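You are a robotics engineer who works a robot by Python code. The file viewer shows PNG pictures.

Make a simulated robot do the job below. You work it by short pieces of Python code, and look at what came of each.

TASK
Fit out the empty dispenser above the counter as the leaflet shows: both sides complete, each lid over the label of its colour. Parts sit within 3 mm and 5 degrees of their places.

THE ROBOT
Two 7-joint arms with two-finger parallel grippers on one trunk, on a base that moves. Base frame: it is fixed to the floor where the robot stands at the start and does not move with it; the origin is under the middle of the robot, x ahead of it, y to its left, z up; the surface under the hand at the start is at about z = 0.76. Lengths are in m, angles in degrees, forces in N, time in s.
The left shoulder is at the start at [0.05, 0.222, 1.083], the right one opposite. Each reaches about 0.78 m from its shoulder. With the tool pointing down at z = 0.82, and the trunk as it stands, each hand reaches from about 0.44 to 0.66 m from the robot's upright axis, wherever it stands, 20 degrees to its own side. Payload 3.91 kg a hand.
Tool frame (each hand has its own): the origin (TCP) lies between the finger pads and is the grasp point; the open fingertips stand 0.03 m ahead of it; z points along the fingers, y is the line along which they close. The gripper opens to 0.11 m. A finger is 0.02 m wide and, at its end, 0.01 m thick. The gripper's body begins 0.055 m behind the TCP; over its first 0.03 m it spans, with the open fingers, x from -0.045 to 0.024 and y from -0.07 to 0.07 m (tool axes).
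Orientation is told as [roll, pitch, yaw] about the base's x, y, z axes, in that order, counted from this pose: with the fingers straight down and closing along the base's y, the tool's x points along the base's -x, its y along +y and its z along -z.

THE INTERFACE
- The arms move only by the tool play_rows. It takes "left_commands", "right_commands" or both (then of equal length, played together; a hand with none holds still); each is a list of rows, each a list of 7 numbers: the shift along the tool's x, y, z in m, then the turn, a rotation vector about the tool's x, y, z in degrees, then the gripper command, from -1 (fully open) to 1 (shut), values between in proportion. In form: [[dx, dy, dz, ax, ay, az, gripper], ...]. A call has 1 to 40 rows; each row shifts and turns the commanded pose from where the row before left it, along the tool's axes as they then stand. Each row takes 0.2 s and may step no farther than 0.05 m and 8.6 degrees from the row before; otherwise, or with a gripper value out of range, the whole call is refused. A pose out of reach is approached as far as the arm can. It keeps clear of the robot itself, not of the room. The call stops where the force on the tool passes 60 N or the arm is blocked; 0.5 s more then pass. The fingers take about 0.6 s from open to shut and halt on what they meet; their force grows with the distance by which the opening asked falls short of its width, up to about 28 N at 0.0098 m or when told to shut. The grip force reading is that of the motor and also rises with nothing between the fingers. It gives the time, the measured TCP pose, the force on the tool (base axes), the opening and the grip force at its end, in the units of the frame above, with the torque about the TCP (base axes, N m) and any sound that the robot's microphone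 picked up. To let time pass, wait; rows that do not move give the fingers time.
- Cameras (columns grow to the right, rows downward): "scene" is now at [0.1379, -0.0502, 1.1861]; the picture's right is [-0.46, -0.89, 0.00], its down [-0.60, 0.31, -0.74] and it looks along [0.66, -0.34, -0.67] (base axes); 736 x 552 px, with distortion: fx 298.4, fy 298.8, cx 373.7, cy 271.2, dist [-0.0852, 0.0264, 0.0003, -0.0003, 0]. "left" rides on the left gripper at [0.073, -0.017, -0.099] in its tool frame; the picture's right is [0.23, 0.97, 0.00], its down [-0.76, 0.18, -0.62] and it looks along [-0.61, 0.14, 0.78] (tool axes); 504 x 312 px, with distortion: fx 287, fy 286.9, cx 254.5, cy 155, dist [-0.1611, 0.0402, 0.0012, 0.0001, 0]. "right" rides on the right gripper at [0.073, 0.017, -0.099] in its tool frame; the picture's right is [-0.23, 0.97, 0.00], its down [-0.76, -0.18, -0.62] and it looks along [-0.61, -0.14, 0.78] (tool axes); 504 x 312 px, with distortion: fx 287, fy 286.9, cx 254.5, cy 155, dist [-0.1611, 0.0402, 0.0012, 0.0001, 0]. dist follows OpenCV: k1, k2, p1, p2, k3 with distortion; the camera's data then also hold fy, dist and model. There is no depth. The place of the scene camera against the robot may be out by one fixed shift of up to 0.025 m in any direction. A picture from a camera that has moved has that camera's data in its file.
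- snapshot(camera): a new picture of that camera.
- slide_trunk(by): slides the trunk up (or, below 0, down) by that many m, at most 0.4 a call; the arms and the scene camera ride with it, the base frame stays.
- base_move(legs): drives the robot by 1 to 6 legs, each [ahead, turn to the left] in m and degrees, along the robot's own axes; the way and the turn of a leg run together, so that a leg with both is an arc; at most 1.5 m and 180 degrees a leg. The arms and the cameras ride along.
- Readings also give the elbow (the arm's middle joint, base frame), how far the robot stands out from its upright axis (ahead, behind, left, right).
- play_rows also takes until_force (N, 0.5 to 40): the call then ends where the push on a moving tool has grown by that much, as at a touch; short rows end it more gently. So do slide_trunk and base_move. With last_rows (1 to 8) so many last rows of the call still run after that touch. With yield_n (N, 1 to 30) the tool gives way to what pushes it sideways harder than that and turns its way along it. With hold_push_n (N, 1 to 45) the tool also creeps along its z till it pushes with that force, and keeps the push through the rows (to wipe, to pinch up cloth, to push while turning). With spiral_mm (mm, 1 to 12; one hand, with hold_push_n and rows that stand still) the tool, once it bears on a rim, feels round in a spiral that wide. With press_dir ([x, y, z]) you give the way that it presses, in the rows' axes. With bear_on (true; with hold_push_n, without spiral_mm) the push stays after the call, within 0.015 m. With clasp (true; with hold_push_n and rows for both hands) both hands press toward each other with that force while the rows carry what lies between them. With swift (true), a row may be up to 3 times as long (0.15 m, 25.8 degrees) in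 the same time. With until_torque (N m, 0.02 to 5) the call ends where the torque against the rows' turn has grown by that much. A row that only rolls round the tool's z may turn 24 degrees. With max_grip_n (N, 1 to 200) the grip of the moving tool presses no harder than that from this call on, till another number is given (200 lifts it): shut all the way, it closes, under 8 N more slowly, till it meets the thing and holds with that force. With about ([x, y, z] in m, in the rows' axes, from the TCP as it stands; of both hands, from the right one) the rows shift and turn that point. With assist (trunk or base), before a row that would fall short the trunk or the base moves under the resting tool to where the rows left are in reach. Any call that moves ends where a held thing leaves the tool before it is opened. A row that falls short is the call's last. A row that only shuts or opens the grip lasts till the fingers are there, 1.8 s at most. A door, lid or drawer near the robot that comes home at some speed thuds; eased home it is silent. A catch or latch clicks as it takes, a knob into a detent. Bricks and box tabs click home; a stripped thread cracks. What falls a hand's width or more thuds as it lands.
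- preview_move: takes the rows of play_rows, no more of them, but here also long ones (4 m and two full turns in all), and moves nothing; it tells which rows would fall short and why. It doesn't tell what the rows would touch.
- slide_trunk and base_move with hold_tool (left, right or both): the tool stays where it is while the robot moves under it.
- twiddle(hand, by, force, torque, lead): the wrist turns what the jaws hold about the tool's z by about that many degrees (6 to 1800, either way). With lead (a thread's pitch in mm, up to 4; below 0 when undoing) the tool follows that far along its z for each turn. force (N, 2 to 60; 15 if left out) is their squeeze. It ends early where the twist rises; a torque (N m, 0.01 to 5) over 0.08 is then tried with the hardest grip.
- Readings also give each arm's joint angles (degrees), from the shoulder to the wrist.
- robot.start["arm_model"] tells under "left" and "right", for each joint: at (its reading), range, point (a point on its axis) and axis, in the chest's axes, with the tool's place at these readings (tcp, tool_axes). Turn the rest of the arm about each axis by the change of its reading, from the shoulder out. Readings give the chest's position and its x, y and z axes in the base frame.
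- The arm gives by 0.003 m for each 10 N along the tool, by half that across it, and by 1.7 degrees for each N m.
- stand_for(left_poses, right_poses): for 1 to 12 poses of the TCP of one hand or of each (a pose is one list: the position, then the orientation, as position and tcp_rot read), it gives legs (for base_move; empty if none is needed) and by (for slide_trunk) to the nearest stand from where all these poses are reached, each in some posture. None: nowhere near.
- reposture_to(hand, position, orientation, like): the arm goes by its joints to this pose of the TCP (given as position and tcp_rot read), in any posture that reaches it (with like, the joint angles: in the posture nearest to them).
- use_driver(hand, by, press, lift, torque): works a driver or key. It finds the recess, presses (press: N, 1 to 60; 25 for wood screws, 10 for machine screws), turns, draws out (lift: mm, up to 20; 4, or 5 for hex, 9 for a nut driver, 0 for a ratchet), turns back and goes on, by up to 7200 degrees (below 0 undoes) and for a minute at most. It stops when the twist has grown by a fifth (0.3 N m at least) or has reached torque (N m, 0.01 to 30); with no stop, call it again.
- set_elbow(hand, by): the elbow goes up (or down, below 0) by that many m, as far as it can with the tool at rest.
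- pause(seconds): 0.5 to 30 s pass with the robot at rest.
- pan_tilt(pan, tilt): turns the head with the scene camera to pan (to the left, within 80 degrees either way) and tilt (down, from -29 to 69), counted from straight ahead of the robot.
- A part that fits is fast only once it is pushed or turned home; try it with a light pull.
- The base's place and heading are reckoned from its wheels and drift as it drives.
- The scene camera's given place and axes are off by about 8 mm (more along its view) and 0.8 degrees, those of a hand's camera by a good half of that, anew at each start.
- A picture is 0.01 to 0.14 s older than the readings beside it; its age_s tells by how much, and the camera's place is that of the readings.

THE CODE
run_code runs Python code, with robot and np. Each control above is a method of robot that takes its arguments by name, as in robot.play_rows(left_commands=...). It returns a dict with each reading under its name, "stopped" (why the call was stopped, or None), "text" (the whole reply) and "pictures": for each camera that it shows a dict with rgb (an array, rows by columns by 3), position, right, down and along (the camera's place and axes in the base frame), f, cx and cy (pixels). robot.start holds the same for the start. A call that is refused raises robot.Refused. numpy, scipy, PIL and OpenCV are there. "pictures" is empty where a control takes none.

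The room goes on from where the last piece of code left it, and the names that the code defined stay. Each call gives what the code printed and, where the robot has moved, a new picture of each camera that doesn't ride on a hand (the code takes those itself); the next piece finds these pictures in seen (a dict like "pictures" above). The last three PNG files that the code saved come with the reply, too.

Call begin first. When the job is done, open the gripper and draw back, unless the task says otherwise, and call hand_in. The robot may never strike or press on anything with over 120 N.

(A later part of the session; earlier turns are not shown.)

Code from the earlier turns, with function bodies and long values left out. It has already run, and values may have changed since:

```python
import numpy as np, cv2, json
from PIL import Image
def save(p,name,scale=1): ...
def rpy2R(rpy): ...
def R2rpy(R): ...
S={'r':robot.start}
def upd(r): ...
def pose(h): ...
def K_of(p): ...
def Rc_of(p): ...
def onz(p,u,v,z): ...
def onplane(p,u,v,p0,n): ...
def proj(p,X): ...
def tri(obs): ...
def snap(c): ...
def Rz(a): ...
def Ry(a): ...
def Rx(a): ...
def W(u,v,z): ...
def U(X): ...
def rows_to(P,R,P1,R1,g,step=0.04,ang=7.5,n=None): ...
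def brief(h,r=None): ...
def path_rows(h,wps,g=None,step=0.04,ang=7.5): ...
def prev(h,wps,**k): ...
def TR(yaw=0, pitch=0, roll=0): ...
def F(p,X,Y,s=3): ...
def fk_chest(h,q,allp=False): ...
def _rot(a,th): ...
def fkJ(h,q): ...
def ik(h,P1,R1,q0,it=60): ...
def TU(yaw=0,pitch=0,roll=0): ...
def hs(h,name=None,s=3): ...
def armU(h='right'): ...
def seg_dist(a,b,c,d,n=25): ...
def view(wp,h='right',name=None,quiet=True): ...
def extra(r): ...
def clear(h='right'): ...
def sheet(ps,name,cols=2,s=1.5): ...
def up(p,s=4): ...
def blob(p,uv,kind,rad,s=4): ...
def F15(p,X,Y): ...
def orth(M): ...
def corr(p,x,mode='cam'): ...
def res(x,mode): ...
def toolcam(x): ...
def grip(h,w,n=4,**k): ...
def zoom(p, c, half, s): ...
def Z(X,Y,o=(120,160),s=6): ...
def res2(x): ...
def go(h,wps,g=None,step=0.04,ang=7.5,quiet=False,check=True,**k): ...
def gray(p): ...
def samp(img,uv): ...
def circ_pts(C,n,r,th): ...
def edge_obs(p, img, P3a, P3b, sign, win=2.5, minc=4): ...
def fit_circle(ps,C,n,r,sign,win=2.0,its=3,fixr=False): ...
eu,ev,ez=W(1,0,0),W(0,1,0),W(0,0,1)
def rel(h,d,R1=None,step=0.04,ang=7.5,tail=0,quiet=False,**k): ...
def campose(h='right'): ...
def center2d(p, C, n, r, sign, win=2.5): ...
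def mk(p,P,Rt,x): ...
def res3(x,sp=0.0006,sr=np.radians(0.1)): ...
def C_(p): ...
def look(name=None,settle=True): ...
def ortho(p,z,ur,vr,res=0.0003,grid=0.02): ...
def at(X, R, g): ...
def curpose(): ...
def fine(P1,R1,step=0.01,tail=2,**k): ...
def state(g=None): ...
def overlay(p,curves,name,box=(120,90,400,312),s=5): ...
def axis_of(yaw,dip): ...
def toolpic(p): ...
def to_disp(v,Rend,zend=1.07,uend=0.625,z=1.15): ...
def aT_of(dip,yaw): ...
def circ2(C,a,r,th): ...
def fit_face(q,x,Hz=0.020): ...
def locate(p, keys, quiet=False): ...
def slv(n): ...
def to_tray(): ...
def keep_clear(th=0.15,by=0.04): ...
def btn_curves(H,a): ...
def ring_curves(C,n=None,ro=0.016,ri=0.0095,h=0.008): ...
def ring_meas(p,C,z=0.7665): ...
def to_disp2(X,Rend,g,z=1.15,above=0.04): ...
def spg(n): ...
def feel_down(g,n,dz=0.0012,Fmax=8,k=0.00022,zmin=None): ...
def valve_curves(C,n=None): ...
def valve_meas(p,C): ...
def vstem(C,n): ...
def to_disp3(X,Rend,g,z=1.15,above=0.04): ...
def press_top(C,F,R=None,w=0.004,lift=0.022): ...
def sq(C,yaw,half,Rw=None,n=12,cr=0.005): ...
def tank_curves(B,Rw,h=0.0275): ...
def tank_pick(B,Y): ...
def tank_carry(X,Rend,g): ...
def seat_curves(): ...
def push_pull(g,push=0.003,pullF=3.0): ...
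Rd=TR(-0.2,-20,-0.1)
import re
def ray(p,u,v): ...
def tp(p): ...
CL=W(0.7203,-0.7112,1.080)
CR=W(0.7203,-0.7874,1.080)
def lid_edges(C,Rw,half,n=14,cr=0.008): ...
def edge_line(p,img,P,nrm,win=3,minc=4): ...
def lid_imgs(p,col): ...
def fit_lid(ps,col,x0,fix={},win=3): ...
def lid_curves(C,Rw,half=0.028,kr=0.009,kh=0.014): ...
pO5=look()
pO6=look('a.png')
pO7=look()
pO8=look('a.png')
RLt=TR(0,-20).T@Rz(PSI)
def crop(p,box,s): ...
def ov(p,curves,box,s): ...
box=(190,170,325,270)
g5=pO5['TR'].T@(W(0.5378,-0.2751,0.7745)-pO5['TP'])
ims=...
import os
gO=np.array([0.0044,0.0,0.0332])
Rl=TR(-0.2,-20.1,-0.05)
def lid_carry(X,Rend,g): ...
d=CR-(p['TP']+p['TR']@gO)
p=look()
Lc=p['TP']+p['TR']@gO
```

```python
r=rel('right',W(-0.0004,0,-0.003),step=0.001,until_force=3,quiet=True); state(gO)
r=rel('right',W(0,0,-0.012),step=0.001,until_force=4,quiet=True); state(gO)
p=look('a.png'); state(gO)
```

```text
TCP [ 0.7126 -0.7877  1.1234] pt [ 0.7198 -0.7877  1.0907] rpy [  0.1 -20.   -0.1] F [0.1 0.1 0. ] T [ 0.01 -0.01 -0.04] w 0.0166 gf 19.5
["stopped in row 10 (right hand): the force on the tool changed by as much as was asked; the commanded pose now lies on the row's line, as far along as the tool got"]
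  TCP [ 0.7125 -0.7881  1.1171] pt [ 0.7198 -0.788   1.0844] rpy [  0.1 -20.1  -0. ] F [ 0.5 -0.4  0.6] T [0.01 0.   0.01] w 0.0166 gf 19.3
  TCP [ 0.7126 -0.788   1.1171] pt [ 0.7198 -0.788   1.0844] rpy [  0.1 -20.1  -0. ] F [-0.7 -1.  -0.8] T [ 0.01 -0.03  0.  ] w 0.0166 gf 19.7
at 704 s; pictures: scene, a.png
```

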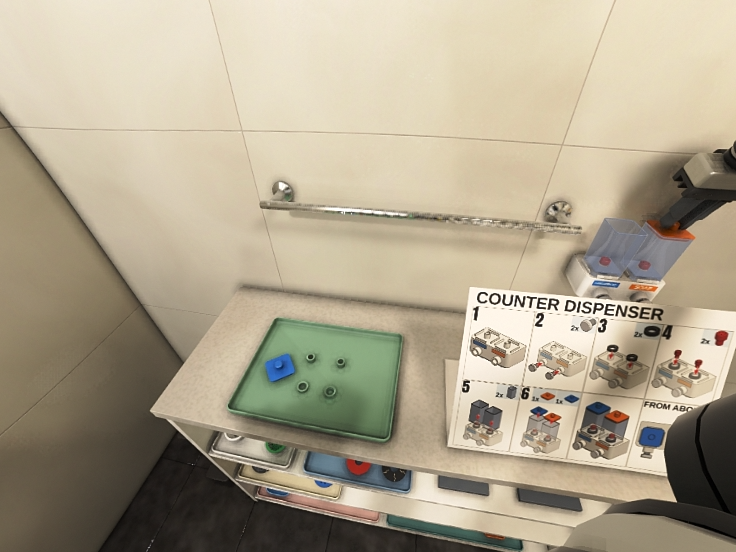

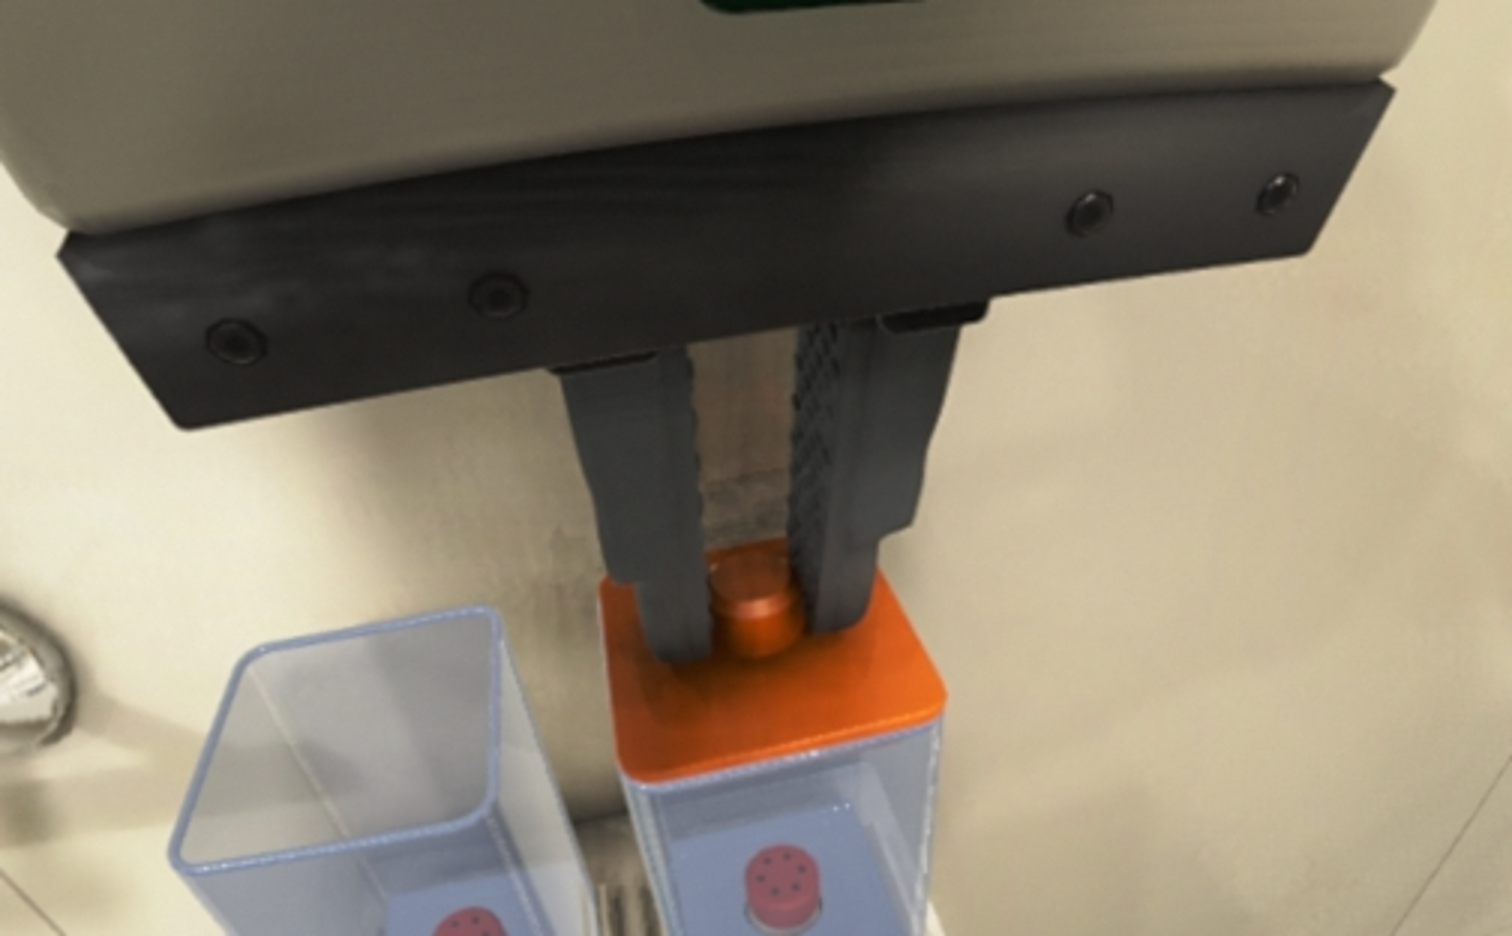

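```python
r=rel('right',W(0,0,-0.008),step=0.001,until_force=10,quiet=True); state(gO)
p=look('a.png'); state(gO)
Lc=p['TP']+p['TR']@gO
overlay(p,[sq(CR,-0.2,0.028)]+lid_curves(Lc,p['TR']@RLt)[:1],'b.png',box=(180,170,330,290),s=9)
```

```text
['heard: pop', "stopped in row 7 (right hand): the force on the tool changed by as much as was asked; the commanded pose now lies on the row's line, as far along as the tool got"]
  TCP [ 0.7117 -0.7875  1.1165] pt [ 0.7193 -0.7875  1.0838] rpy [  0.2 -20.6  -0.1] F [0.1 0.2 2.6] T [ 0.01 -0.05  0.01] w 0.0166 gf 19.4
  TCP [ 0.712  -0.7878  1.1168] pt [ 0.7194 -0.7877  1.0842] rpy [  0.1 -20.3  -0.1] F [ 0.6 -0.1  2.9] T [ 0.02 -0.06  0.  ] w 0.0166 gf 19.9
at 707 s; pictures: scene, a.png, b.png
```

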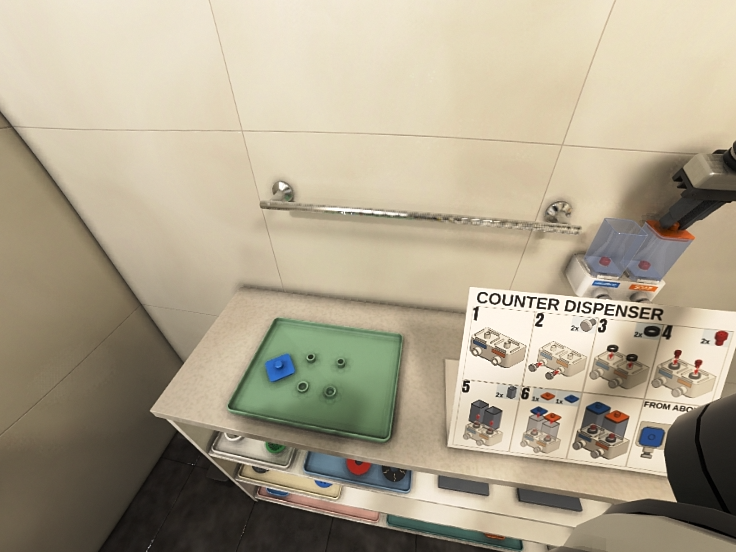

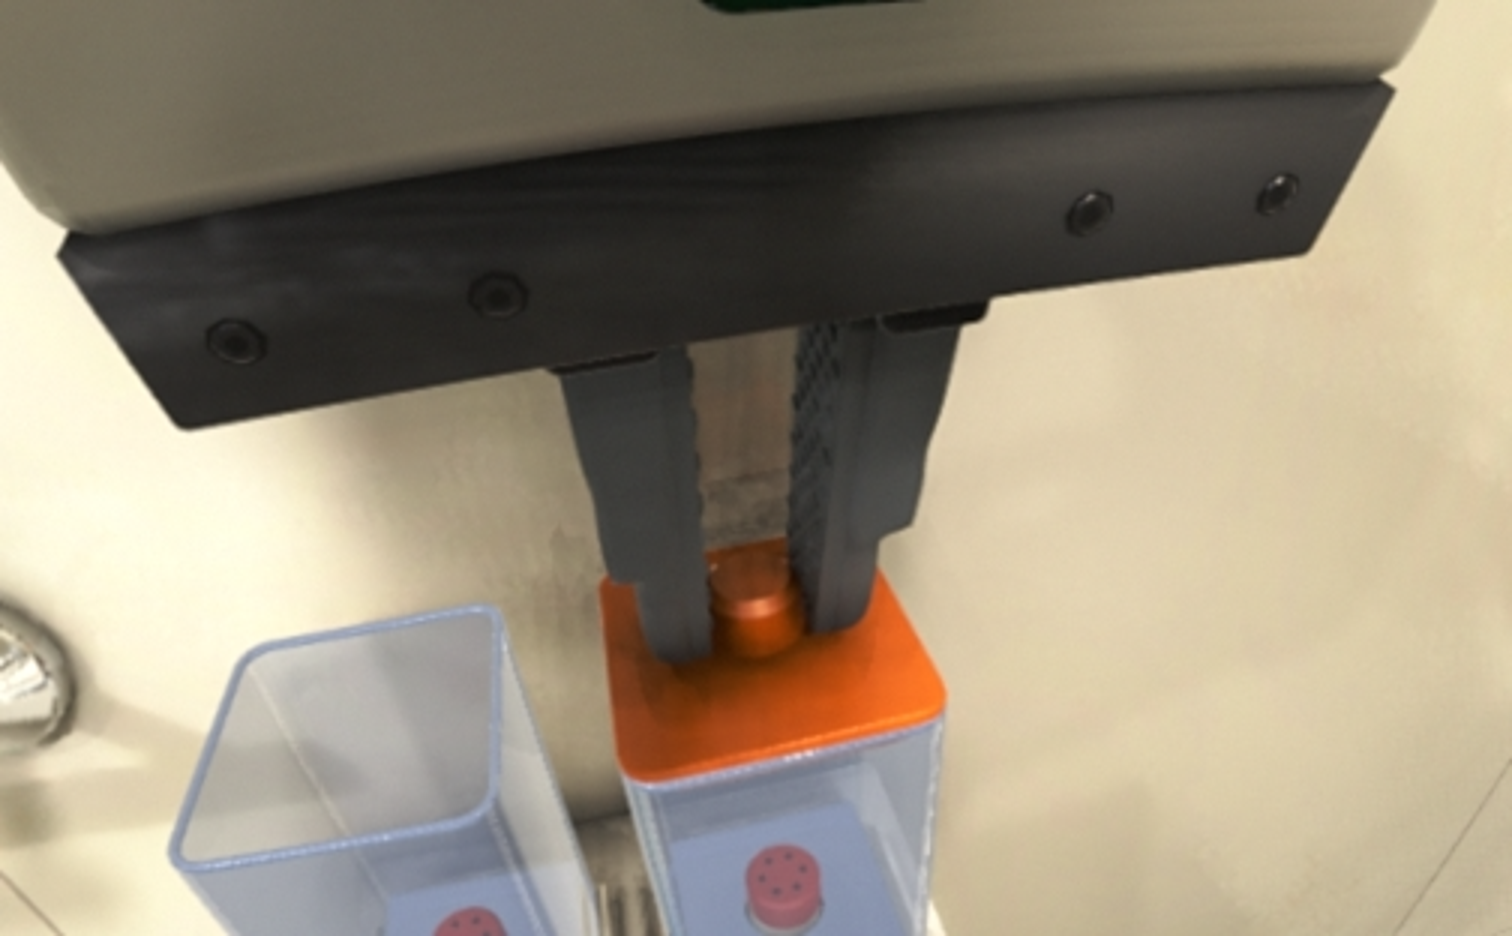

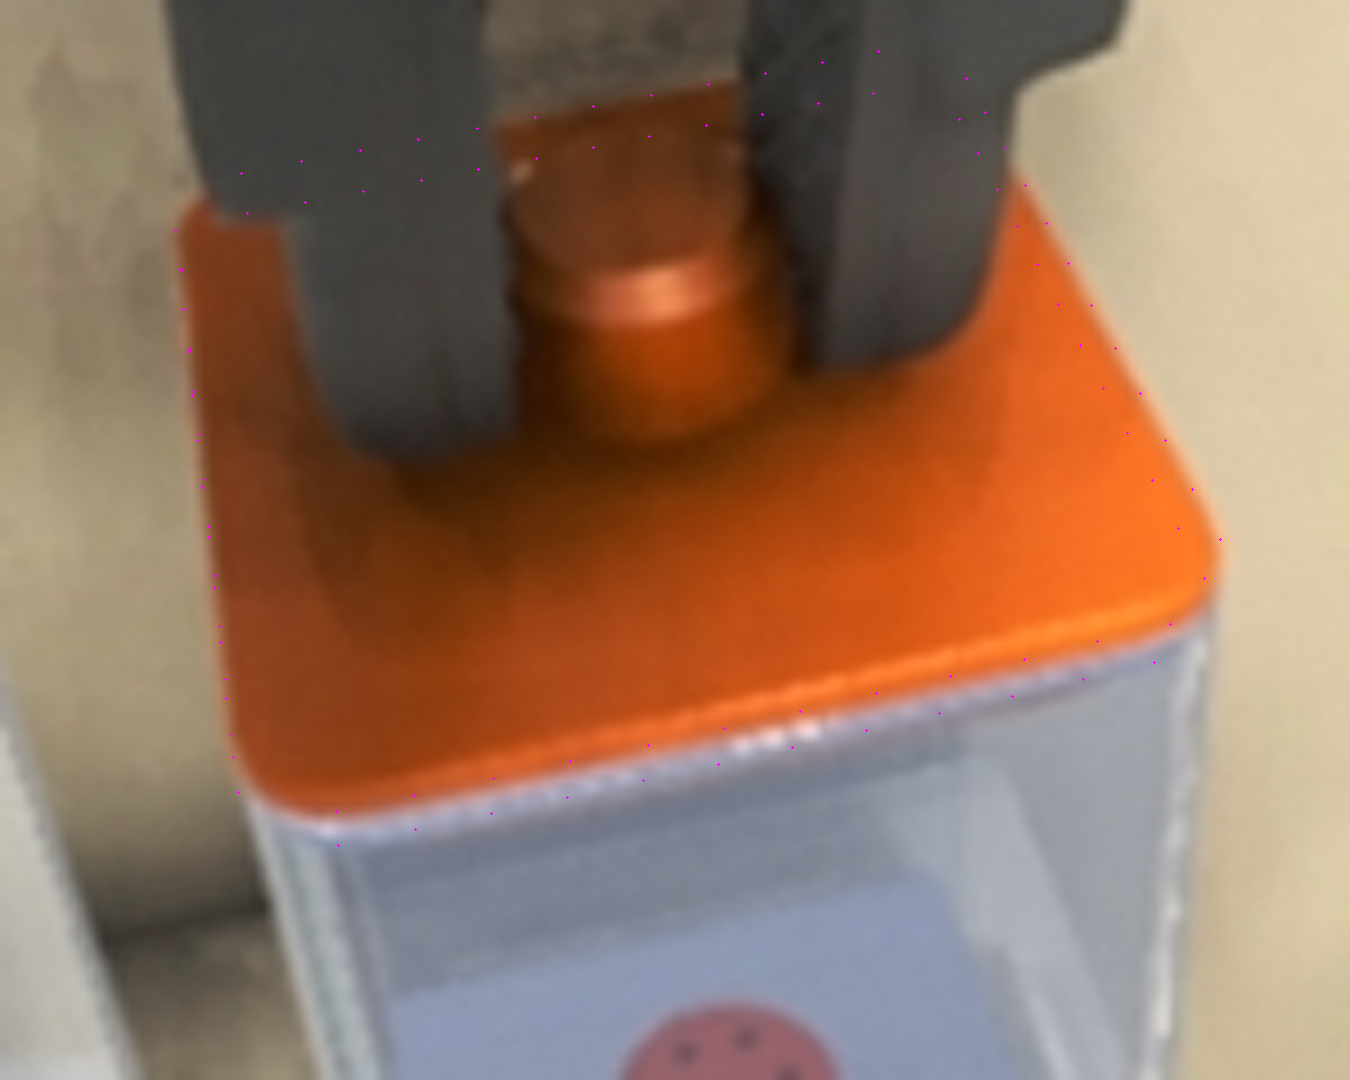

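```python
pA=p
for i in range(5):
    r=rel('right',[0,0,0.0008],tail=3,quiet=True); state(gO)
    if r['right_wrist_force'][2]<-2.0: break
pB=look(); state(gO)
box=(180,170,330,312)
Image.fromarray(np.hstack([crop(pA,box,5),crop(pB,box,5)])).save('a.png')
```

```text
TCP [ 0.7124 -0.7872  1.1169] pt [ 0.7197 -0.7872  1.0842] rpy [  0.  -20.1  -0. ] F [-0.9  0.5  0.4] T [ 0.03 -0.    0.05] w 0.0166 gf 19.7
  TCP [ 0.7121 -0.7878  1.1169] pt [ 0.7194 -0.7879  1.0842] rpy [ -0.  -20.1  -0.1] F [ 0.3  0.3 -1.5] T [-0.    0.01  0.  ] w 0.0166 gf 19.9
  TCP [ 0.7115 -0.7875  1.1186] pt [ 0.7187 -0.7875  1.0859] rpy [ -0.1 -20.1  -0. ] F [-0.2  0.1  0.2] T [ 0.    0.   -0.01] w 0.0166 gf 19.6
  TCP [ 0.7125 -0.7867  1.1191] pt [ 0.7198 -0.7868  1.0864] rpy [ -0.1 -20.1   0. ] F [0.3 0.5 1.1] T [-0.    0.01  0.03] w 0.0166 gf 19.7
  TCP [ 0.7123 -0.7874  1.1202] pt [ 0.7196 -0.7875  1.0875] rpy [ -0.  -20.2  -0. ] F [-0.3 -0.6  0.1] T [ 0.03 -0.01  0.02] w 0.0166 gf 19.8
  TCP [ 0.7124 -0.7874  1.1202] pt [ 0.7196 -0.7874  1.0875] rpy [ -0.  -20.1  -0. ] F [-0.1 -0.   0.3] T [ 0.02  0.05 -0.02] w 0.0166 gf 20.0
at 712 s; pictures: scene, a.png
```

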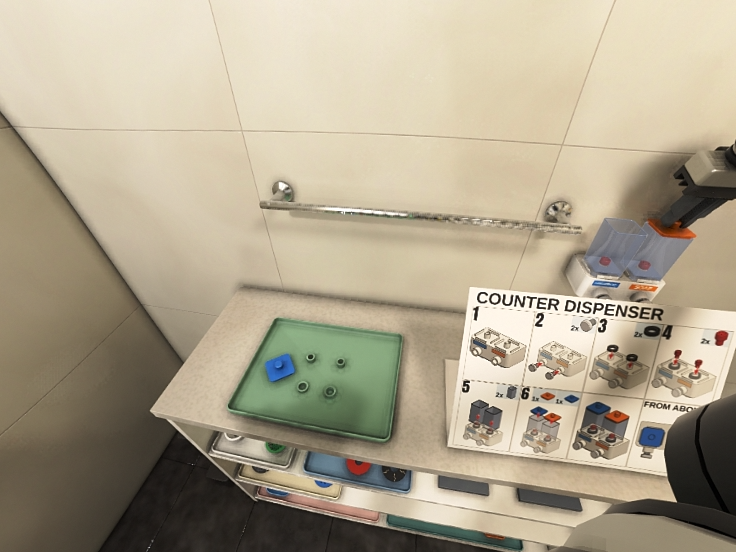

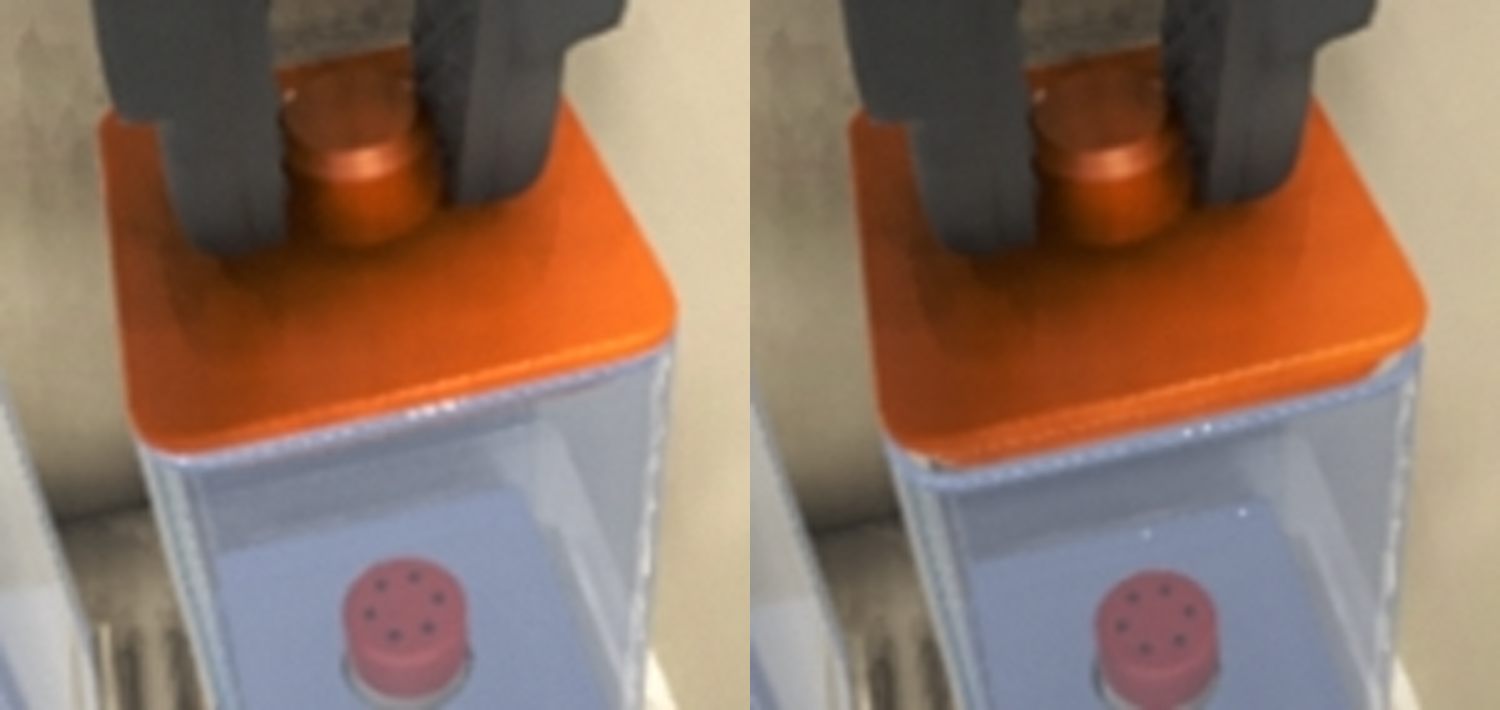

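```python
def soft_press(g,Fmax,nmax=25,dz=0.0005,kl=0.00010,stop_on=None):
    heard=[]
    for i in range(nmax):
        f=np.array(S['r']['right_wrist_force'])
        lat=np.clip(f[:2]*kl,-0.0004,0.0004) if np.hypot(*f[:2])>0.8 else np.zeros(2)
        down=dz if np.hypot(*f[:2])<2.2 else 0
        r=rel('right',[lat[0],lat[1],-down],tail=3,quiet=True); state(g)
        t=r['text']
        hs_=re.findall(r'heard: [a-z, ]+',t); heard+=hs_
        if stop_on and any(stop_on in h for h in hs_): break
        if r['right_wrist_force'][2]>Fmax: break
    return heard
rel('right',W(0.0002,0,-0.0025),step=0.001,tail=3,quiet=True); state(gO)
print(soft_press(gO,8,nmax=14))
```

```text
TCP [ 0.7136 -0.7881  1.1177] pt [ 0.7209 -0.7882  1.085 ] rpy [ -0.1 -20.1  -0. ] F [0.5 0.4 0.3] T [-0.01  0.01  0.04] w 0.0166 gf 19.0
  TCP [ 0.7136 -0.7882  1.1177] pt [ 0.7209 -0.7883  1.085 ] rpy [ -0.1 -20.1  -0. ] F [-0.9  0.3 -0.3] T [0.   0.03 0.  ] w 0.0166 gf 19.5
  TCP [ 0.7134 -0.7891  1.1167] pt [ 0.7206 -0.7891  1.084 ] rpy [ -0.  -20.1   0. ] F [-0.6 -0.1  0.4] T [-0.    0.05  0.  ] w 0.0166 gf 19.5
  TCP [ 0.7133 -0.7891  1.1167] pt [ 0.7206 -0.7891  1.084 ] rpy [ -0.  -20.1   0. ] F [ 0.2 -0.3 -0.6] T [-0.03  0.01  0.  ] w 0.0166 gf 19.6
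['heard: snap']
  TCP [ 0.7111 -0.7876  1.1168] pt [ 0.7184 -0.7876  1.0842] rpy [  0.1 -20.3  -0. ] F [0.  0.  2.3] T [ 0.04 -0.03 -0.02] w 0.0166 gf 19.4
  TCP [ 0.7111 -0.7876  1.1169] pt [ 0.7185 -0.7876  1.0842] rpy [  0.1 -20.3  -0. ] F [-1.6 -0.2  4.9] T [ 0.03 -0.03 -0.01] w 0.0166 gf 19.4
  TCP [ 0.711  -0.7876  1.1168] pt [ 0.7184 -0.7876  1.0842] rpy [  0.  -20.4  -0. ] F [-0.4 -0.5  4.3] T [-0.01  0.02 -0.02] w 0.0166 gf 19.7
  TCP [ 0.7111 -0.7878  1.1166] pt [ 0.7186 -0.7879  1.084 ] rpy [ -0.  -20.5  -0.1] F [ 1.2 -1.2  6.4] T [-0.04 -0.03  0.01] w 0.0166 gf 19.3
  TCP [ 0.7111 -0.7878  1.1166] pt [ 0.7186 -0.7879  1.084 ] rpy [ -0.  -20.5  -0.1] F [-1.5 -1.1  5.3] T [-0.03 -0.06  0.01] w 0.0166 gf 19.6
  TCP [ 0.7112 -0.7878  1.1166] pt [ 0.7187 -0.7879  1.084 ] rpy [ -0.  -20.4  -0.1] F [-0.9 -0.7  6.3] T [-0.03 -0.02 -0.02] w 0.0166 gf 19.4
  TCP [ 0.7111 -0.7878  1.1166] pt [ 0.7186 -0.7878  1.084 ] rpy [ -0.  -20.6  -0.1] F [ 1.1 -1.4  8. ] T [-0.   -0.07 -0.01] w 0.0166 gf 20.4
  TCP [ 0.7112 -0.7876  1.1165] pt [ 0.7187 -0.7876  1.0839] rpy [ -0.  -20.6  -0.1] F [ 1.1 -0.6  8.3] T [-0.03 -0.1   0.01] w 0.0166 gf 19.2
['heard: snap']
at 723 s; pictures: scene
```

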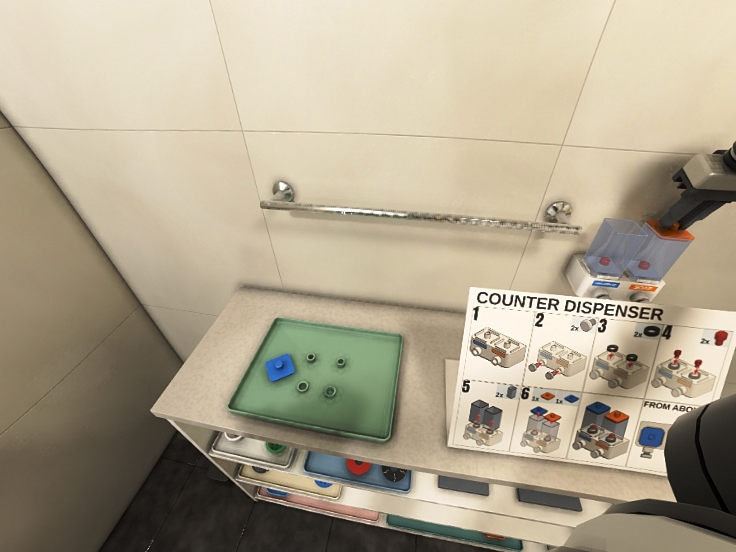

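```python
print(soft_press(gO,18,nmax=22,dz=0.0005,stop_on='p'))
p=look('a.png'); state(gO)
```

```text
TCP [ 0.7111 -0.7875  1.1165] pt [ 0.7187 -0.7876  1.0839] rpy [ -0.  -20.6  -0.1] F [ 0.7 -1.6  7.4] T [-0.04 -0.08  0.01] w 0.0166 gf 19.6
  TCP [ 0.7116 -0.7876  1.117 ] pt [ 0.7193 -0.7876  1.0844] rpy [ -0.  -20.7  -0.1] F [ 1.3 -2.   9.8] T [-0.08 -0.11  0.  ] w 0.0166 gf 19.4
  TCP [ 0.7116 -0.7876  1.117 ] pt [ 0.7192 -0.7876  1.0844] rpy [ -0.  -20.8  -0.1] F [ 0.8 -1.7  9.1] T [-0.08 -0.11  0.  ] w 0.0166 gf 19.8
  TCP [ 0.7117 -0.7877  1.117 ] pt [ 0.7193 -0.7877  1.0844] rpy [  0.  -20.7  -0.1] F [-1.7 -0.3 10.1] T [-0.05 -0.09 -0.03] w 0.0166 gf 20.0
  TCP [ 0.7116 -0.7877  1.117 ] pt [ 0.7193 -0.7877  1.0844] rpy [  0.  -20.8  -0.1] F [-2.  -0.1 13.6] T [-0.01 -0.07 -0.01] w 0.0166 gf 19.7
  TCP [ 0.7115 -0.7874  1.1166] pt [ 0.7192 -0.7874  1.084 ] rpy [  0.  -20.9  -0.1] F [ 0.1  0.2 13.1] T [-0.02 -0.1   0.  ] w 0.0166 gf 19.4
  TCP [ 0.7108 -0.7875  1.117 ] pt [ 0.7186 -0.7874  1.0844] rpy [  0.1 -21.   -0.1] F [-0.2  0.5 14.4] T [-0.02 -0.15  0.01] w 0.0166 gf 19.3
  TCP [ 0.7108 -0.7875  1.117 ] pt [ 0.7186 -0.7874  1.0844] rpy [  0.1 -21.   -0.1] F [ 0.2 -0.5 15.2] T [-0.02 -0.13  0.  ] w 0.0166 gf 19.5
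  TCP [ 0.7108 -0.7875  1.117 ] pt [ 0.7186 -0.7874  1.0844] rpy [  0.1 -21.   -0.1] F [ 0.6 -0.4 14.9] T [-0.02 -0.13  0.01] w 0.0166 gf 19.8
  TCP [ 0.7122 -0.788   1.115 ] pt [ 0.7199 -0.788   1.0824] rpy [ -0.1 -20.9  -0. ] F [ 0.7  0.1 14.6] T [-0.01 -0.08  0.03] w 0.0166 gf 19.6
  TCP [ 0.7121 -0.788   1.115 ] pt [ 0.7199 -0.788   1.0824] rpy [ -0.1 -20.9  -0. ] F [ 0.6 -0.6 16. ] T [-0.03 -0.13 -0.01] w 0.0166 gf 19.1
  TCP [ 0.7121 -0.788   1.1149] pt [ 0.7198 -0.788   1.0824] rpy [ -0.1 -20.9  -0. ] F [ 0.8 -0.  15.6] T [-0.02 -0.14  0.  ] w 0.0166 gf 19.9
  TCP [ 0.7121 -0.7879  1.1149] pt [ 0.7199 -0.788   1.0823] rpy [ -0.1 -21.    0. ] F [ 0.9 -1.2 17.9] T [-0.05 -0.1   0.03] w 0.0166 gf 19.8
  TCP [ 0.712  -0.7883  1.1149] pt [ 0.7199 -0.7883  1.0824] rpy [  0.  -21.2  -0.1] F [ 0.7 -1.3 18. ] T [-0.05 -0.08  0.01] w 0.0166 gf 19.3
  TCP [ 0.7119 -0.7883  1.1149] pt [ 0.7199 -0.7883  1.0824] rpy [  0.  -21.3  -0.1] F [ 1.4 -1.  19.7] T [-0.04 -0.14  0.01] w 0.0166 gf 19.5
[]
  TCP [ 0.7119 -0.7883  1.1149] pt [ 0.7199 -0.7883  1.0824] rpy [  0.  -21.3  -0.1] F [ 0.8 -1.2 19.2] T [-0.03 -0.15  0.01] w 0.0166 gf 19.0
at 737 s; pictures: scene, a.png
```

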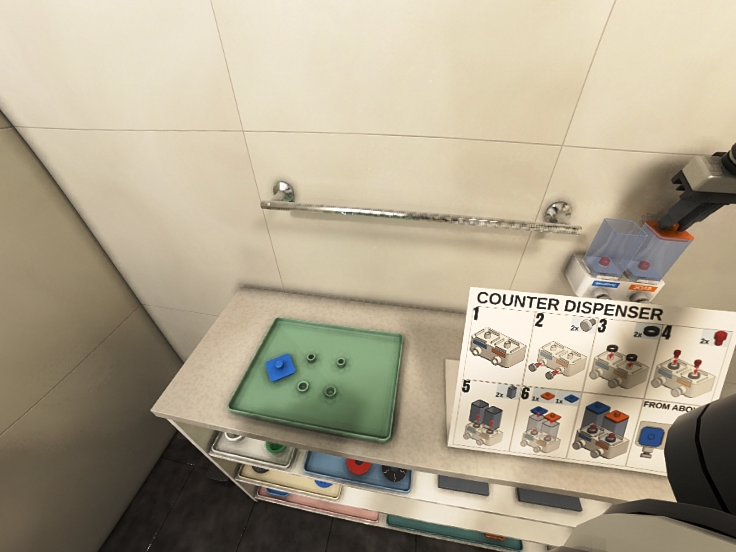

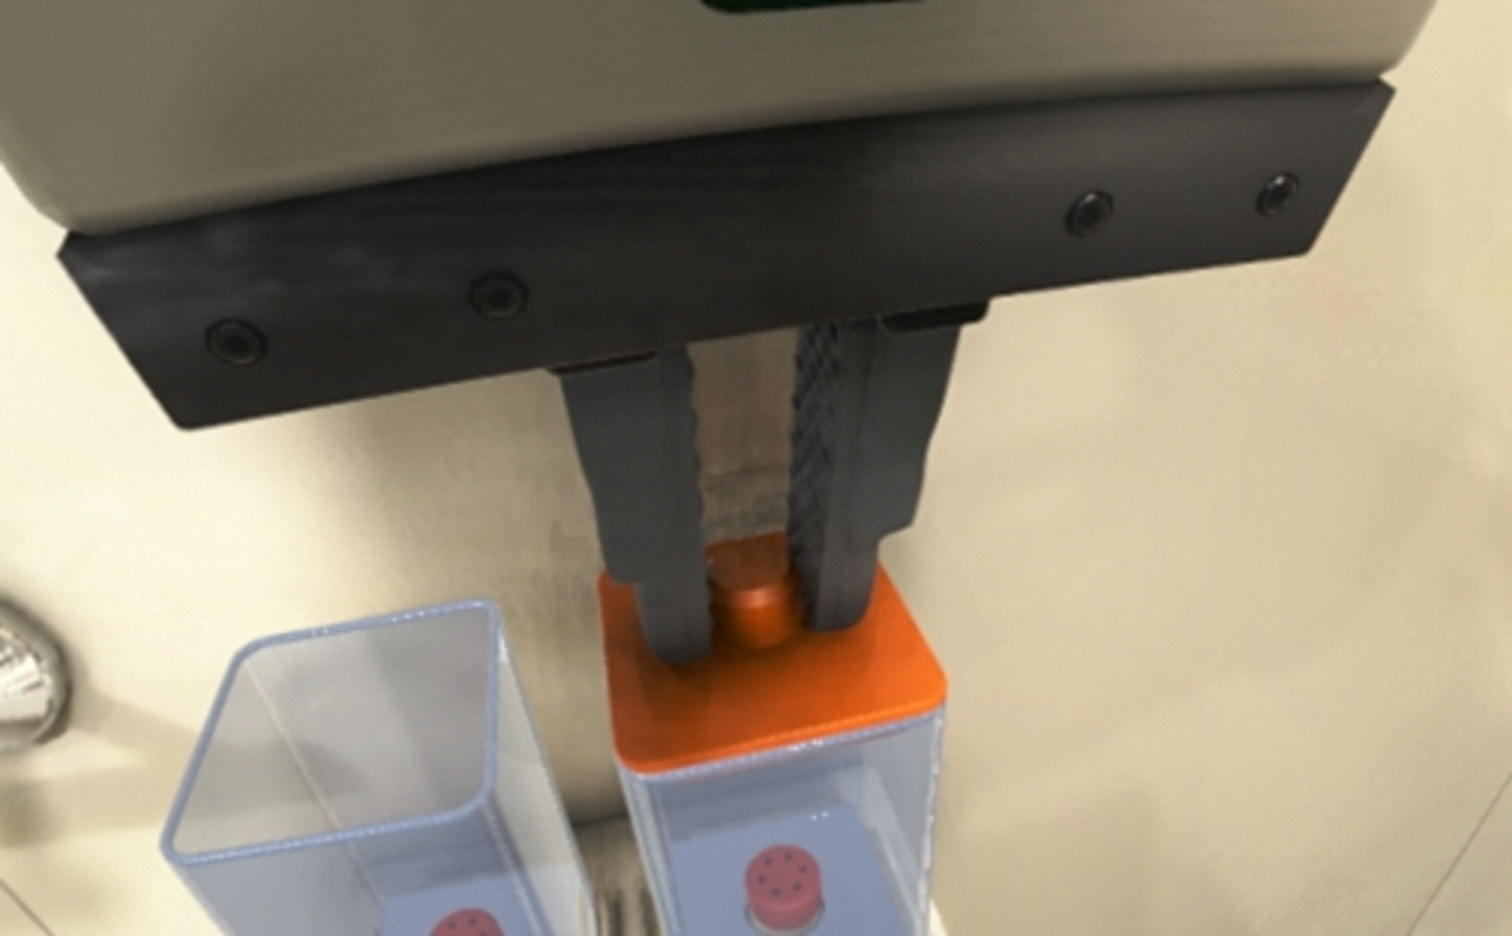

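```python
def soft_unload(g,nmax=30,kl=0.00010):
    for i in range(nmax):
        f=np.array(S['r']['right_wrist_force'])
        if f[2]<1.2: break
        lat=np.clip(f[:2]*kl,-0.0004,0.0004) if np.hypot(*f[:2])>0.8 else np.zeros(2)
        up=(0.0008 if f[2]>4 else 0.0005) if np.hypot(*f[:2])<2.4 else 0
        r=rel('right',[lat[0],lat[1],up],tail=3,quiet=True); state(g)
soft_unload(gO)
pA=look()
for i in range(5):
    r=rel('right',[0,0,0.0006],tail=3,quiet=True); state(gO)
    if r['right_wrist_force'][2]<-2.2: break
pB=look(); state(gO)
Image.fromarray(np.hstack([crop(pA,box,5),crop(pB,box,5)])).save('a.png')
```

```text
TCP [ 0.712  -0.7882  1.1149] pt [ 0.7199 -0.7883  1.0824] rpy [  0.  -21.3  -0.1] F [ 0.2 -1.5 16.7] T [-0.05 -0.16  0.  ] w 0.0166 gf 19.3
  TCP [ 0.712  -0.7883  1.1149] pt [ 0.7199 -0.7883  1.0824] rpy [  0.  -21.2  -0.1] F [-0.1  0.4 15.2] T [-0.01 -0.18 -0.03] w 0.0166 gf 19.8
  TCP [ 0.712  -0.7883  1.1149] pt [ 0.7199 -0.7883  1.0824] rpy [  0.  -21.2  -0.1] F [ 0.5 -0.2 14.6] T [-0.01 -0.2   0.02] w 0.0166 gf 19.5
  TCP [ 0.712  -0.7883  1.1149] pt [ 0.7198 -0.7882  1.0824] rpy [  0.  -21.1  -0.1] F [-0.2  0.3 12.6] T [-0.04 -0.16 -0.04] w 0.0166 gf 19.7
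  TCP [ 0.7123 -0.788   1.1144] pt [ 0.72   -0.788   1.0818] rpy [  0.1 -20.9  -0. ] F [-0.1 -0.  10.3] T [-0.01 -0.15 -0.03] w 0.0166 gf 19.8
  TCP [ 0.7123 -0.7881  1.1144] pt [ 0.72   -0.788   1.0818] rpy [  0.1 -20.8  -0. ] F [-0.1  0.2  9.3] T [-0.   -0.13  0.  ] w 0.0166 gf 20.0
  TCP [ 0.712  -0.7873  1.1148] pt [ 0.7197 -0.7873  1.0822] rpy [  0.1 -20.8  -0. ] F [0.4 1.2 9.1] T [ 0.03 -0.1  -0.03] w 0.0166 gf 20.0
  TCP [ 0.7123 -0.7881  1.1148] pt [ 0.7198 -0.788   1.0822] rpy [  0.1 -20.5  -0.1] F [-2.4 -0.   7.4] T [ 0.01 -0.07  0.01] w 0.0166 gf 19.6
  TCP [ 0.7123 -0.7881  1.1148] pt [ 0.7198 -0.7881  1.0821] rpy [  0.1 -20.5  -0.1] F [-0.2  0.6  4.6] T [-0.01 -0.05  0.  ] w 0.0166 gf 20.0
  TCP [ 0.7124 -0.7884  1.1148] pt [ 0.7199 -0.7883  1.0821] rpy [  0.1 -20.5  -0.1] F [-0.2  1.2  2.9] T [ 0.02 -0.08  0.02] w 0.0166 gf 19.7
  TCP [ 0.7125 -0.7884  1.1148] pt [ 0.7199 -0.7883  1.0822] rpy [  0.1 -20.4  -0.1] F [-0.4  1.4  3.6] T [ 0.07 -0.08  0.01] w 0.0166 gf 19.4
  TCP [ 0.7128 -0.7888  1.115 ] pt [ 0.7203 -0.7888  1.0823] rpy [  0.  -20.4  -0.1] F [0.5 0.3 3.1] T [ 0.04 -0.07 -0.03] w 0.0166 gf 19.4
  TCP [ 0.7129 -0.789   1.115 ] pt [ 0.7203 -0.7889  1.0824] rpy [  0.1 -20.3  -0. ] F [-0.2  2.   2.4] T [ 0.03 -0.03  0.03] w 0.0166 gf 19.2
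['heard: pop']
  TCP [ 0.7124 -0.7888  1.1134] pt [ 0.7197 -0.7888  1.0807] rpy [  0.  -20.   -0.1] F [-0.4 -0.9  0.1] T [-0.02 -0.04  0.  ] w 0.0166 gf 19.7
  TCP [ 0.7127 -0.789   1.1149] pt [ 0.72   -0.789   1.0822] rpy [  0.  -20.2  -0. ] F [-0.3 -0.1 -0.5] T [ 0.02 -0.02  0.  ] w 0.0166 gf 19.3
  TCP [ 0.7128 -0.7889  1.1149] pt [ 0.7201 -0.7889  1.0822] rpy [  0.  -20.2  -0. ] F [ 0.1 -0.6 -0.5] T [-0.01  0.02  0.01] w 0.0166 gf 19.3
  TCP [ 0.7132 -0.7886  1.1168] pt [ 0.7205 -0.7886  1.0842] rpy [ -0.  -20.1  -0. ] F [-0.2  0.2 -0.5] T [-0.01  0.05  0.01] w 0.0166 gf 19.7
  TCP [ 0.7125 -0.7888  1.1169] pt [ 0.7198 -0.7888  1.0843] rpy [  0.1 -20.2  -0. ] F [ 0.4  0.5 -0.7] T [ 0.   -0.01 -0.03] w 0.0166 gf 19.0
  TCP [ 0.7124 -0.7888  1.1169] pt [ 0.7198 -0.7888  1.0842] rpy [  0.  -20.2  -0. ] F [-0.7 -0.1 -1. ] T [-0.01  0.02  0.04] w 0.0166 gf 19.6
  TCP [ 0.7124 -0.7888  1.1169] pt [ 0.7197 -0.7888  1.0842] rpy [  0.1 -20.2  -0. ] F [-0.  -0.7 -0.3] T [-0.03  0.    0.05] w 0.0166 gf 19.9
at 755 s; pictures: scene, a.png
```

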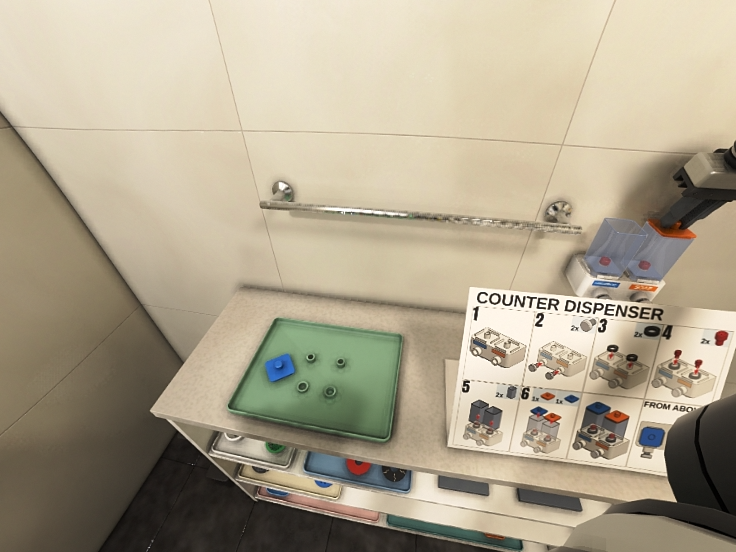

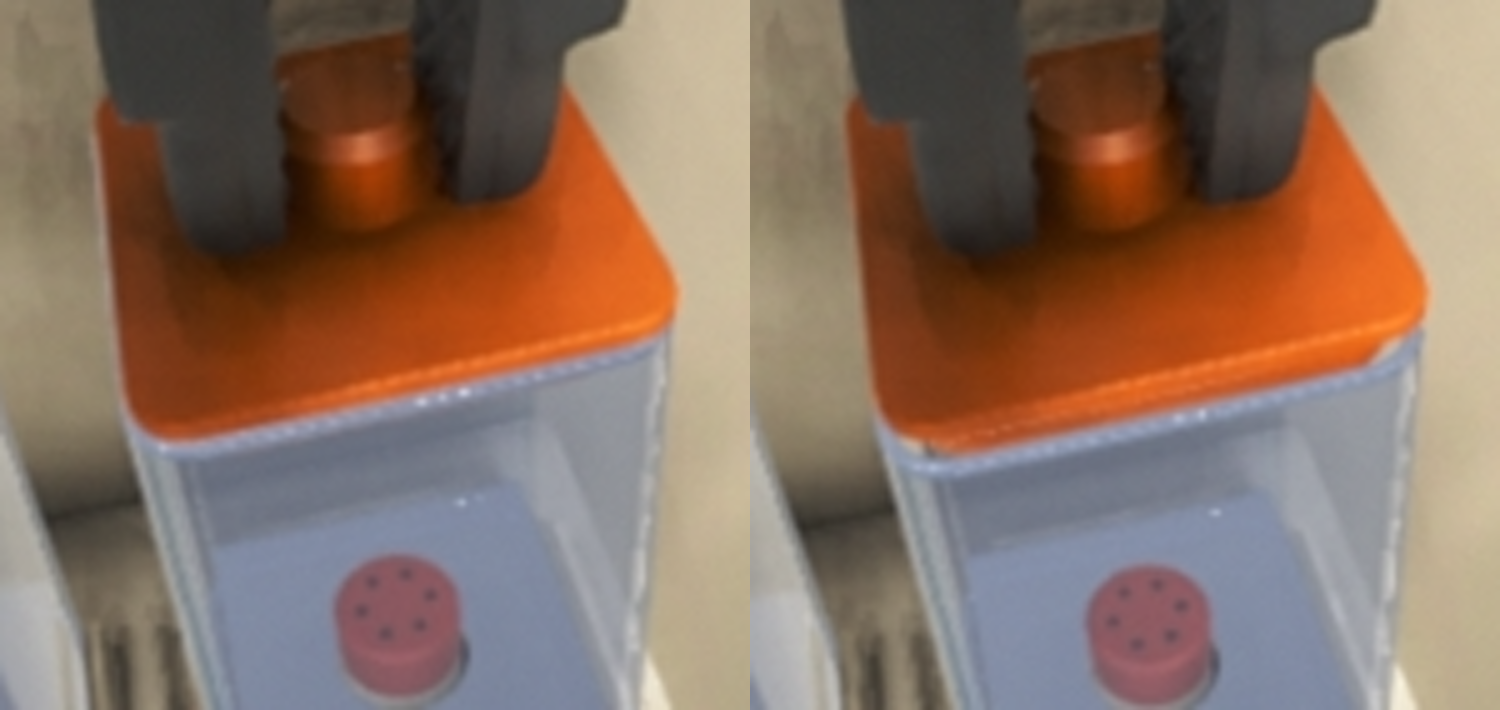

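```python
gO=np.array([0.0038,0,0.0316])
rel('right',W(0,0.0016,0),step=0.0008,tail=3,quiet=True); state(gO)
pA=look()
rel('right',W(0,0,-0.0015),step=0.0008,tail=3,quiet=True); state(gO)
print(soft_press(gO,3.5,nmax=8,stop_on='snap'))
pB=look(); state(gO)
Image.fromarray(np.hstack([crop(pA,box,5),crop(pB,box,5)])).save('a.png')
```

```text
TCP [ 0.7127 -0.788   1.1182] pt [ 0.72   -0.788   1.0872] rpy [  0.1 -20.2  -0.1] F [ 0.5 -0.4 -0.9] T [-0.03  0.   -0.02] w 0.0166 gf 19.4
  TCP [ 0.7123 -0.7874  1.1165] pt [ 0.7196 -0.7875  1.0855] rpy [ -0.  -20.2  -0.1] F [ 0.4 -0.2 -0.3] T [ 0.01 -0.01 -0.02] w 0.0166 gf 19.4
  TCP [ 0.7124 -0.7873  1.1165] pt [ 0.7197 -0.7873  1.0855] rpy [ -0.  -20.2  -0.1] F [-0.5 -0.7 -0.1] T [0.02 0.04 0.  ] w 0.0166 gf 20.0
  TCP [ 0.7125 -0.7874  1.1159] pt [ 0.7199 -0.7874  1.085 ] rpy [  0.  -20.2  -0.1] F [-0.5  0.2 -0.3] T [0.01 0.01 0.02] w 0.0166 gf 19.7
  TCP [ 0.7129 -0.7874  1.1142] pt [ 0.7202 -0.7874  1.0833] rpy [  0.  -20.2  -0.1] F [-0.8 -1.1 -0.6] T [-0.01 -0.01  0.  ] w 0.0166 gf 19.8
  TCP [ 0.7112 -0.7878  1.1151] pt [ 0.7185 -0.7879  1.0841] rpy [ -0.1 -20.2  -0.1] F [-0.3  0.3  0.8] T [ 0.   -0.01 -0.02] w 0.0166 gf 19.5
  TCP [ 0.711  -0.7875  1.1149] pt [ 0.7185 -0.7875  1.0839] rpy [ -0.  -20.3   0. ] F [-0.1 -0.2  2.9] T [-0.01 -0.06  0.04] w 0.0166 gf 19.1
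  TCP [ 0.7116 -0.7869  1.1148] pt [ 0.719  -0.787   1.0839] rpy [ -0.  -20.2  -0.1] F [-0.1 -0.5  3.4] T [ 0.01  0.   -0.01] w 0.0166 gf 19.6
['heard: snap']
  TCP [ 0.7116 -0.7868  1.1149] pt [ 0.719  -0.7868  1.084 ] rpy [ -0.  -20.3  -0.1] F [-1.2 -0.3  4. ] T [ 0.02 -0.01  0.  ] w 0.0166 gf 19.7
['heard: snap']
  TCP [ 0.7116 -0.7868  1.1149] pt [ 0.719  -0.7868  1.084 ] rpy [ -0.  -20.3  -0.1] F [-0.5 -1.6  4.6] T [0.01 0.   0.02] w 0.0166 gf 20.3
at 765 s; pictures: scene, a.png
```

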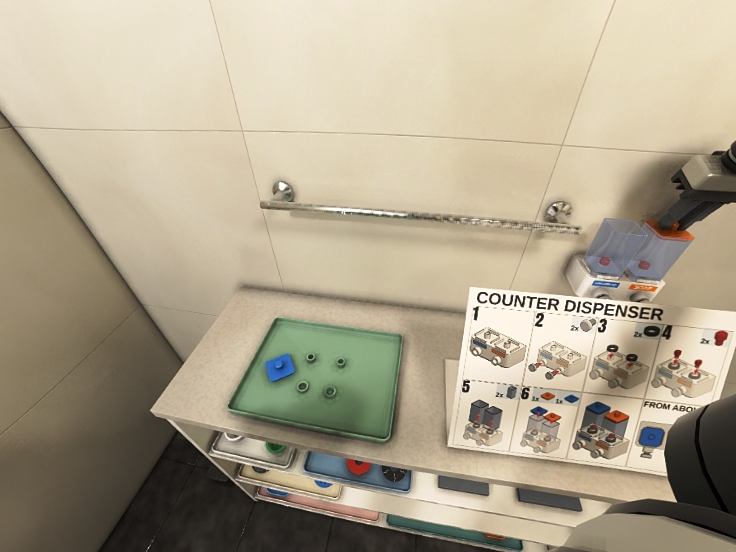

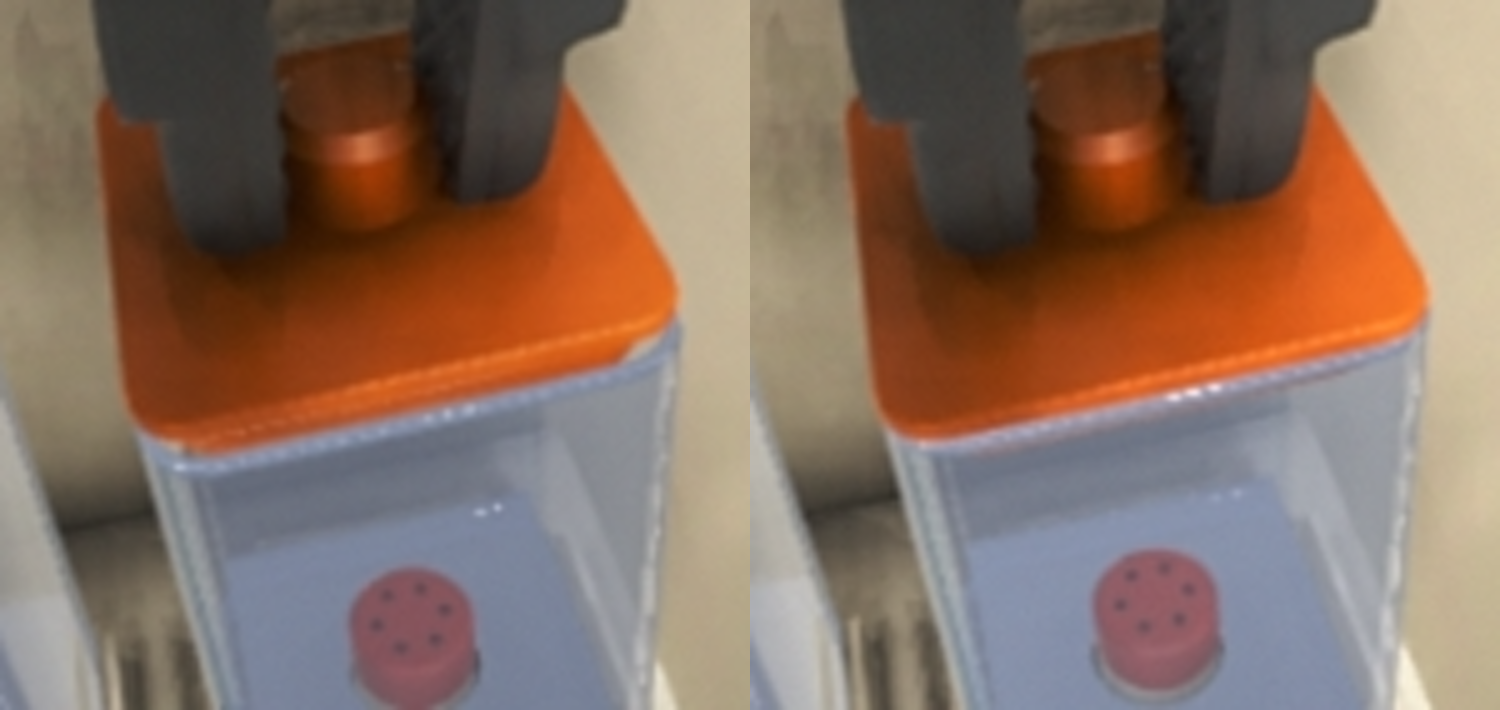

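```python
soft_unload(gO,nmax=10)
r=rel('right',[0,0,0.0003],tail=3,quiet=True); state(gO)
grip('right',0.030,n=4); state(gO)
rel('right',W(0,0,0.022),step=0.003,quiet=True); state(gO)
p=look('a.png')
go('right',[(W(0.675,-0.75,1.15),Rd)],step=0.02)
p=look('b.png')
```

```text
TCP [ 0.7116 -0.7868  1.115 ] pt [ 0.719  -0.7868  1.084 ] rpy [ -0.  -20.3  -0. ] F [0.5 1.9 4. ] T [-0.04  0.05 -0.05] w 0.0166 gf 19.4
  TCP [ 0.7115 -0.7868  1.115 ] pt [ 0.7189 -0.7868  1.084 ] rpy [ -0.  -20.3  -0.1] F [ 1.5 -0.4  2.5] T [ 0.   -0.05 -0.02] w 0.0166 gf 19.9
  TCP [ 0.7115 -0.7868  1.115 ] pt [ 0.7189 -0.7868  1.084 ] rpy [ -0.  -20.3  -0.1] F [ 0.1 -1.1  2.4] T [ 0.03 -0.03 -0.04] w 0.0166 gf 20.1
  TCP [ 0.713  -0.7879  1.115 ] pt [ 0.7203 -0.7879  1.0841] rpy [  0.  -20.1  -0.1] F [-1.5  0.8 -0.8] T [0.01 0.03 0.01] w 0.0166 gf 20.2
  TCP [ 0.713  -0.7879  1.115 ] pt [ 0.7203 -0.7879  1.0841] rpy [  0.  -20.1  -0. ] F [-0.2 -0.2  0.1] T [-0.03  0.04 -0.01] w 0.0166 gf 19.7
  TCP [ 0.713  -0.7879  1.115 ] pt [ 0.7203 -0.7879  1.0841] rpy [  0.  -20.1  -0.1] F [-0.2 -0.4  0.2] T [-0.02 -0.    0.01] w 0.0296 gf 0.1
  TCP [ 0.7121 -0.7879  1.1374] pt [ 0.7194 -0.7879  1.1064] rpy [  0.  -20.2  -0.1] F [0.1 0.7 0.2] T [ 0.05 -0.02  0.  ] w 0.0296 gf 0.0
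right t 773.8 U [ 0.6742 -0.7499  1.149 ] rpy [-0.1, -20.2, -12.5] F [0.3, 0.2, -0.5] T [0.01, 0.0, 0.02] w 0.0296 gf 0.0 stop None
at 774 s; pictures: scene, a.png, b.png
```

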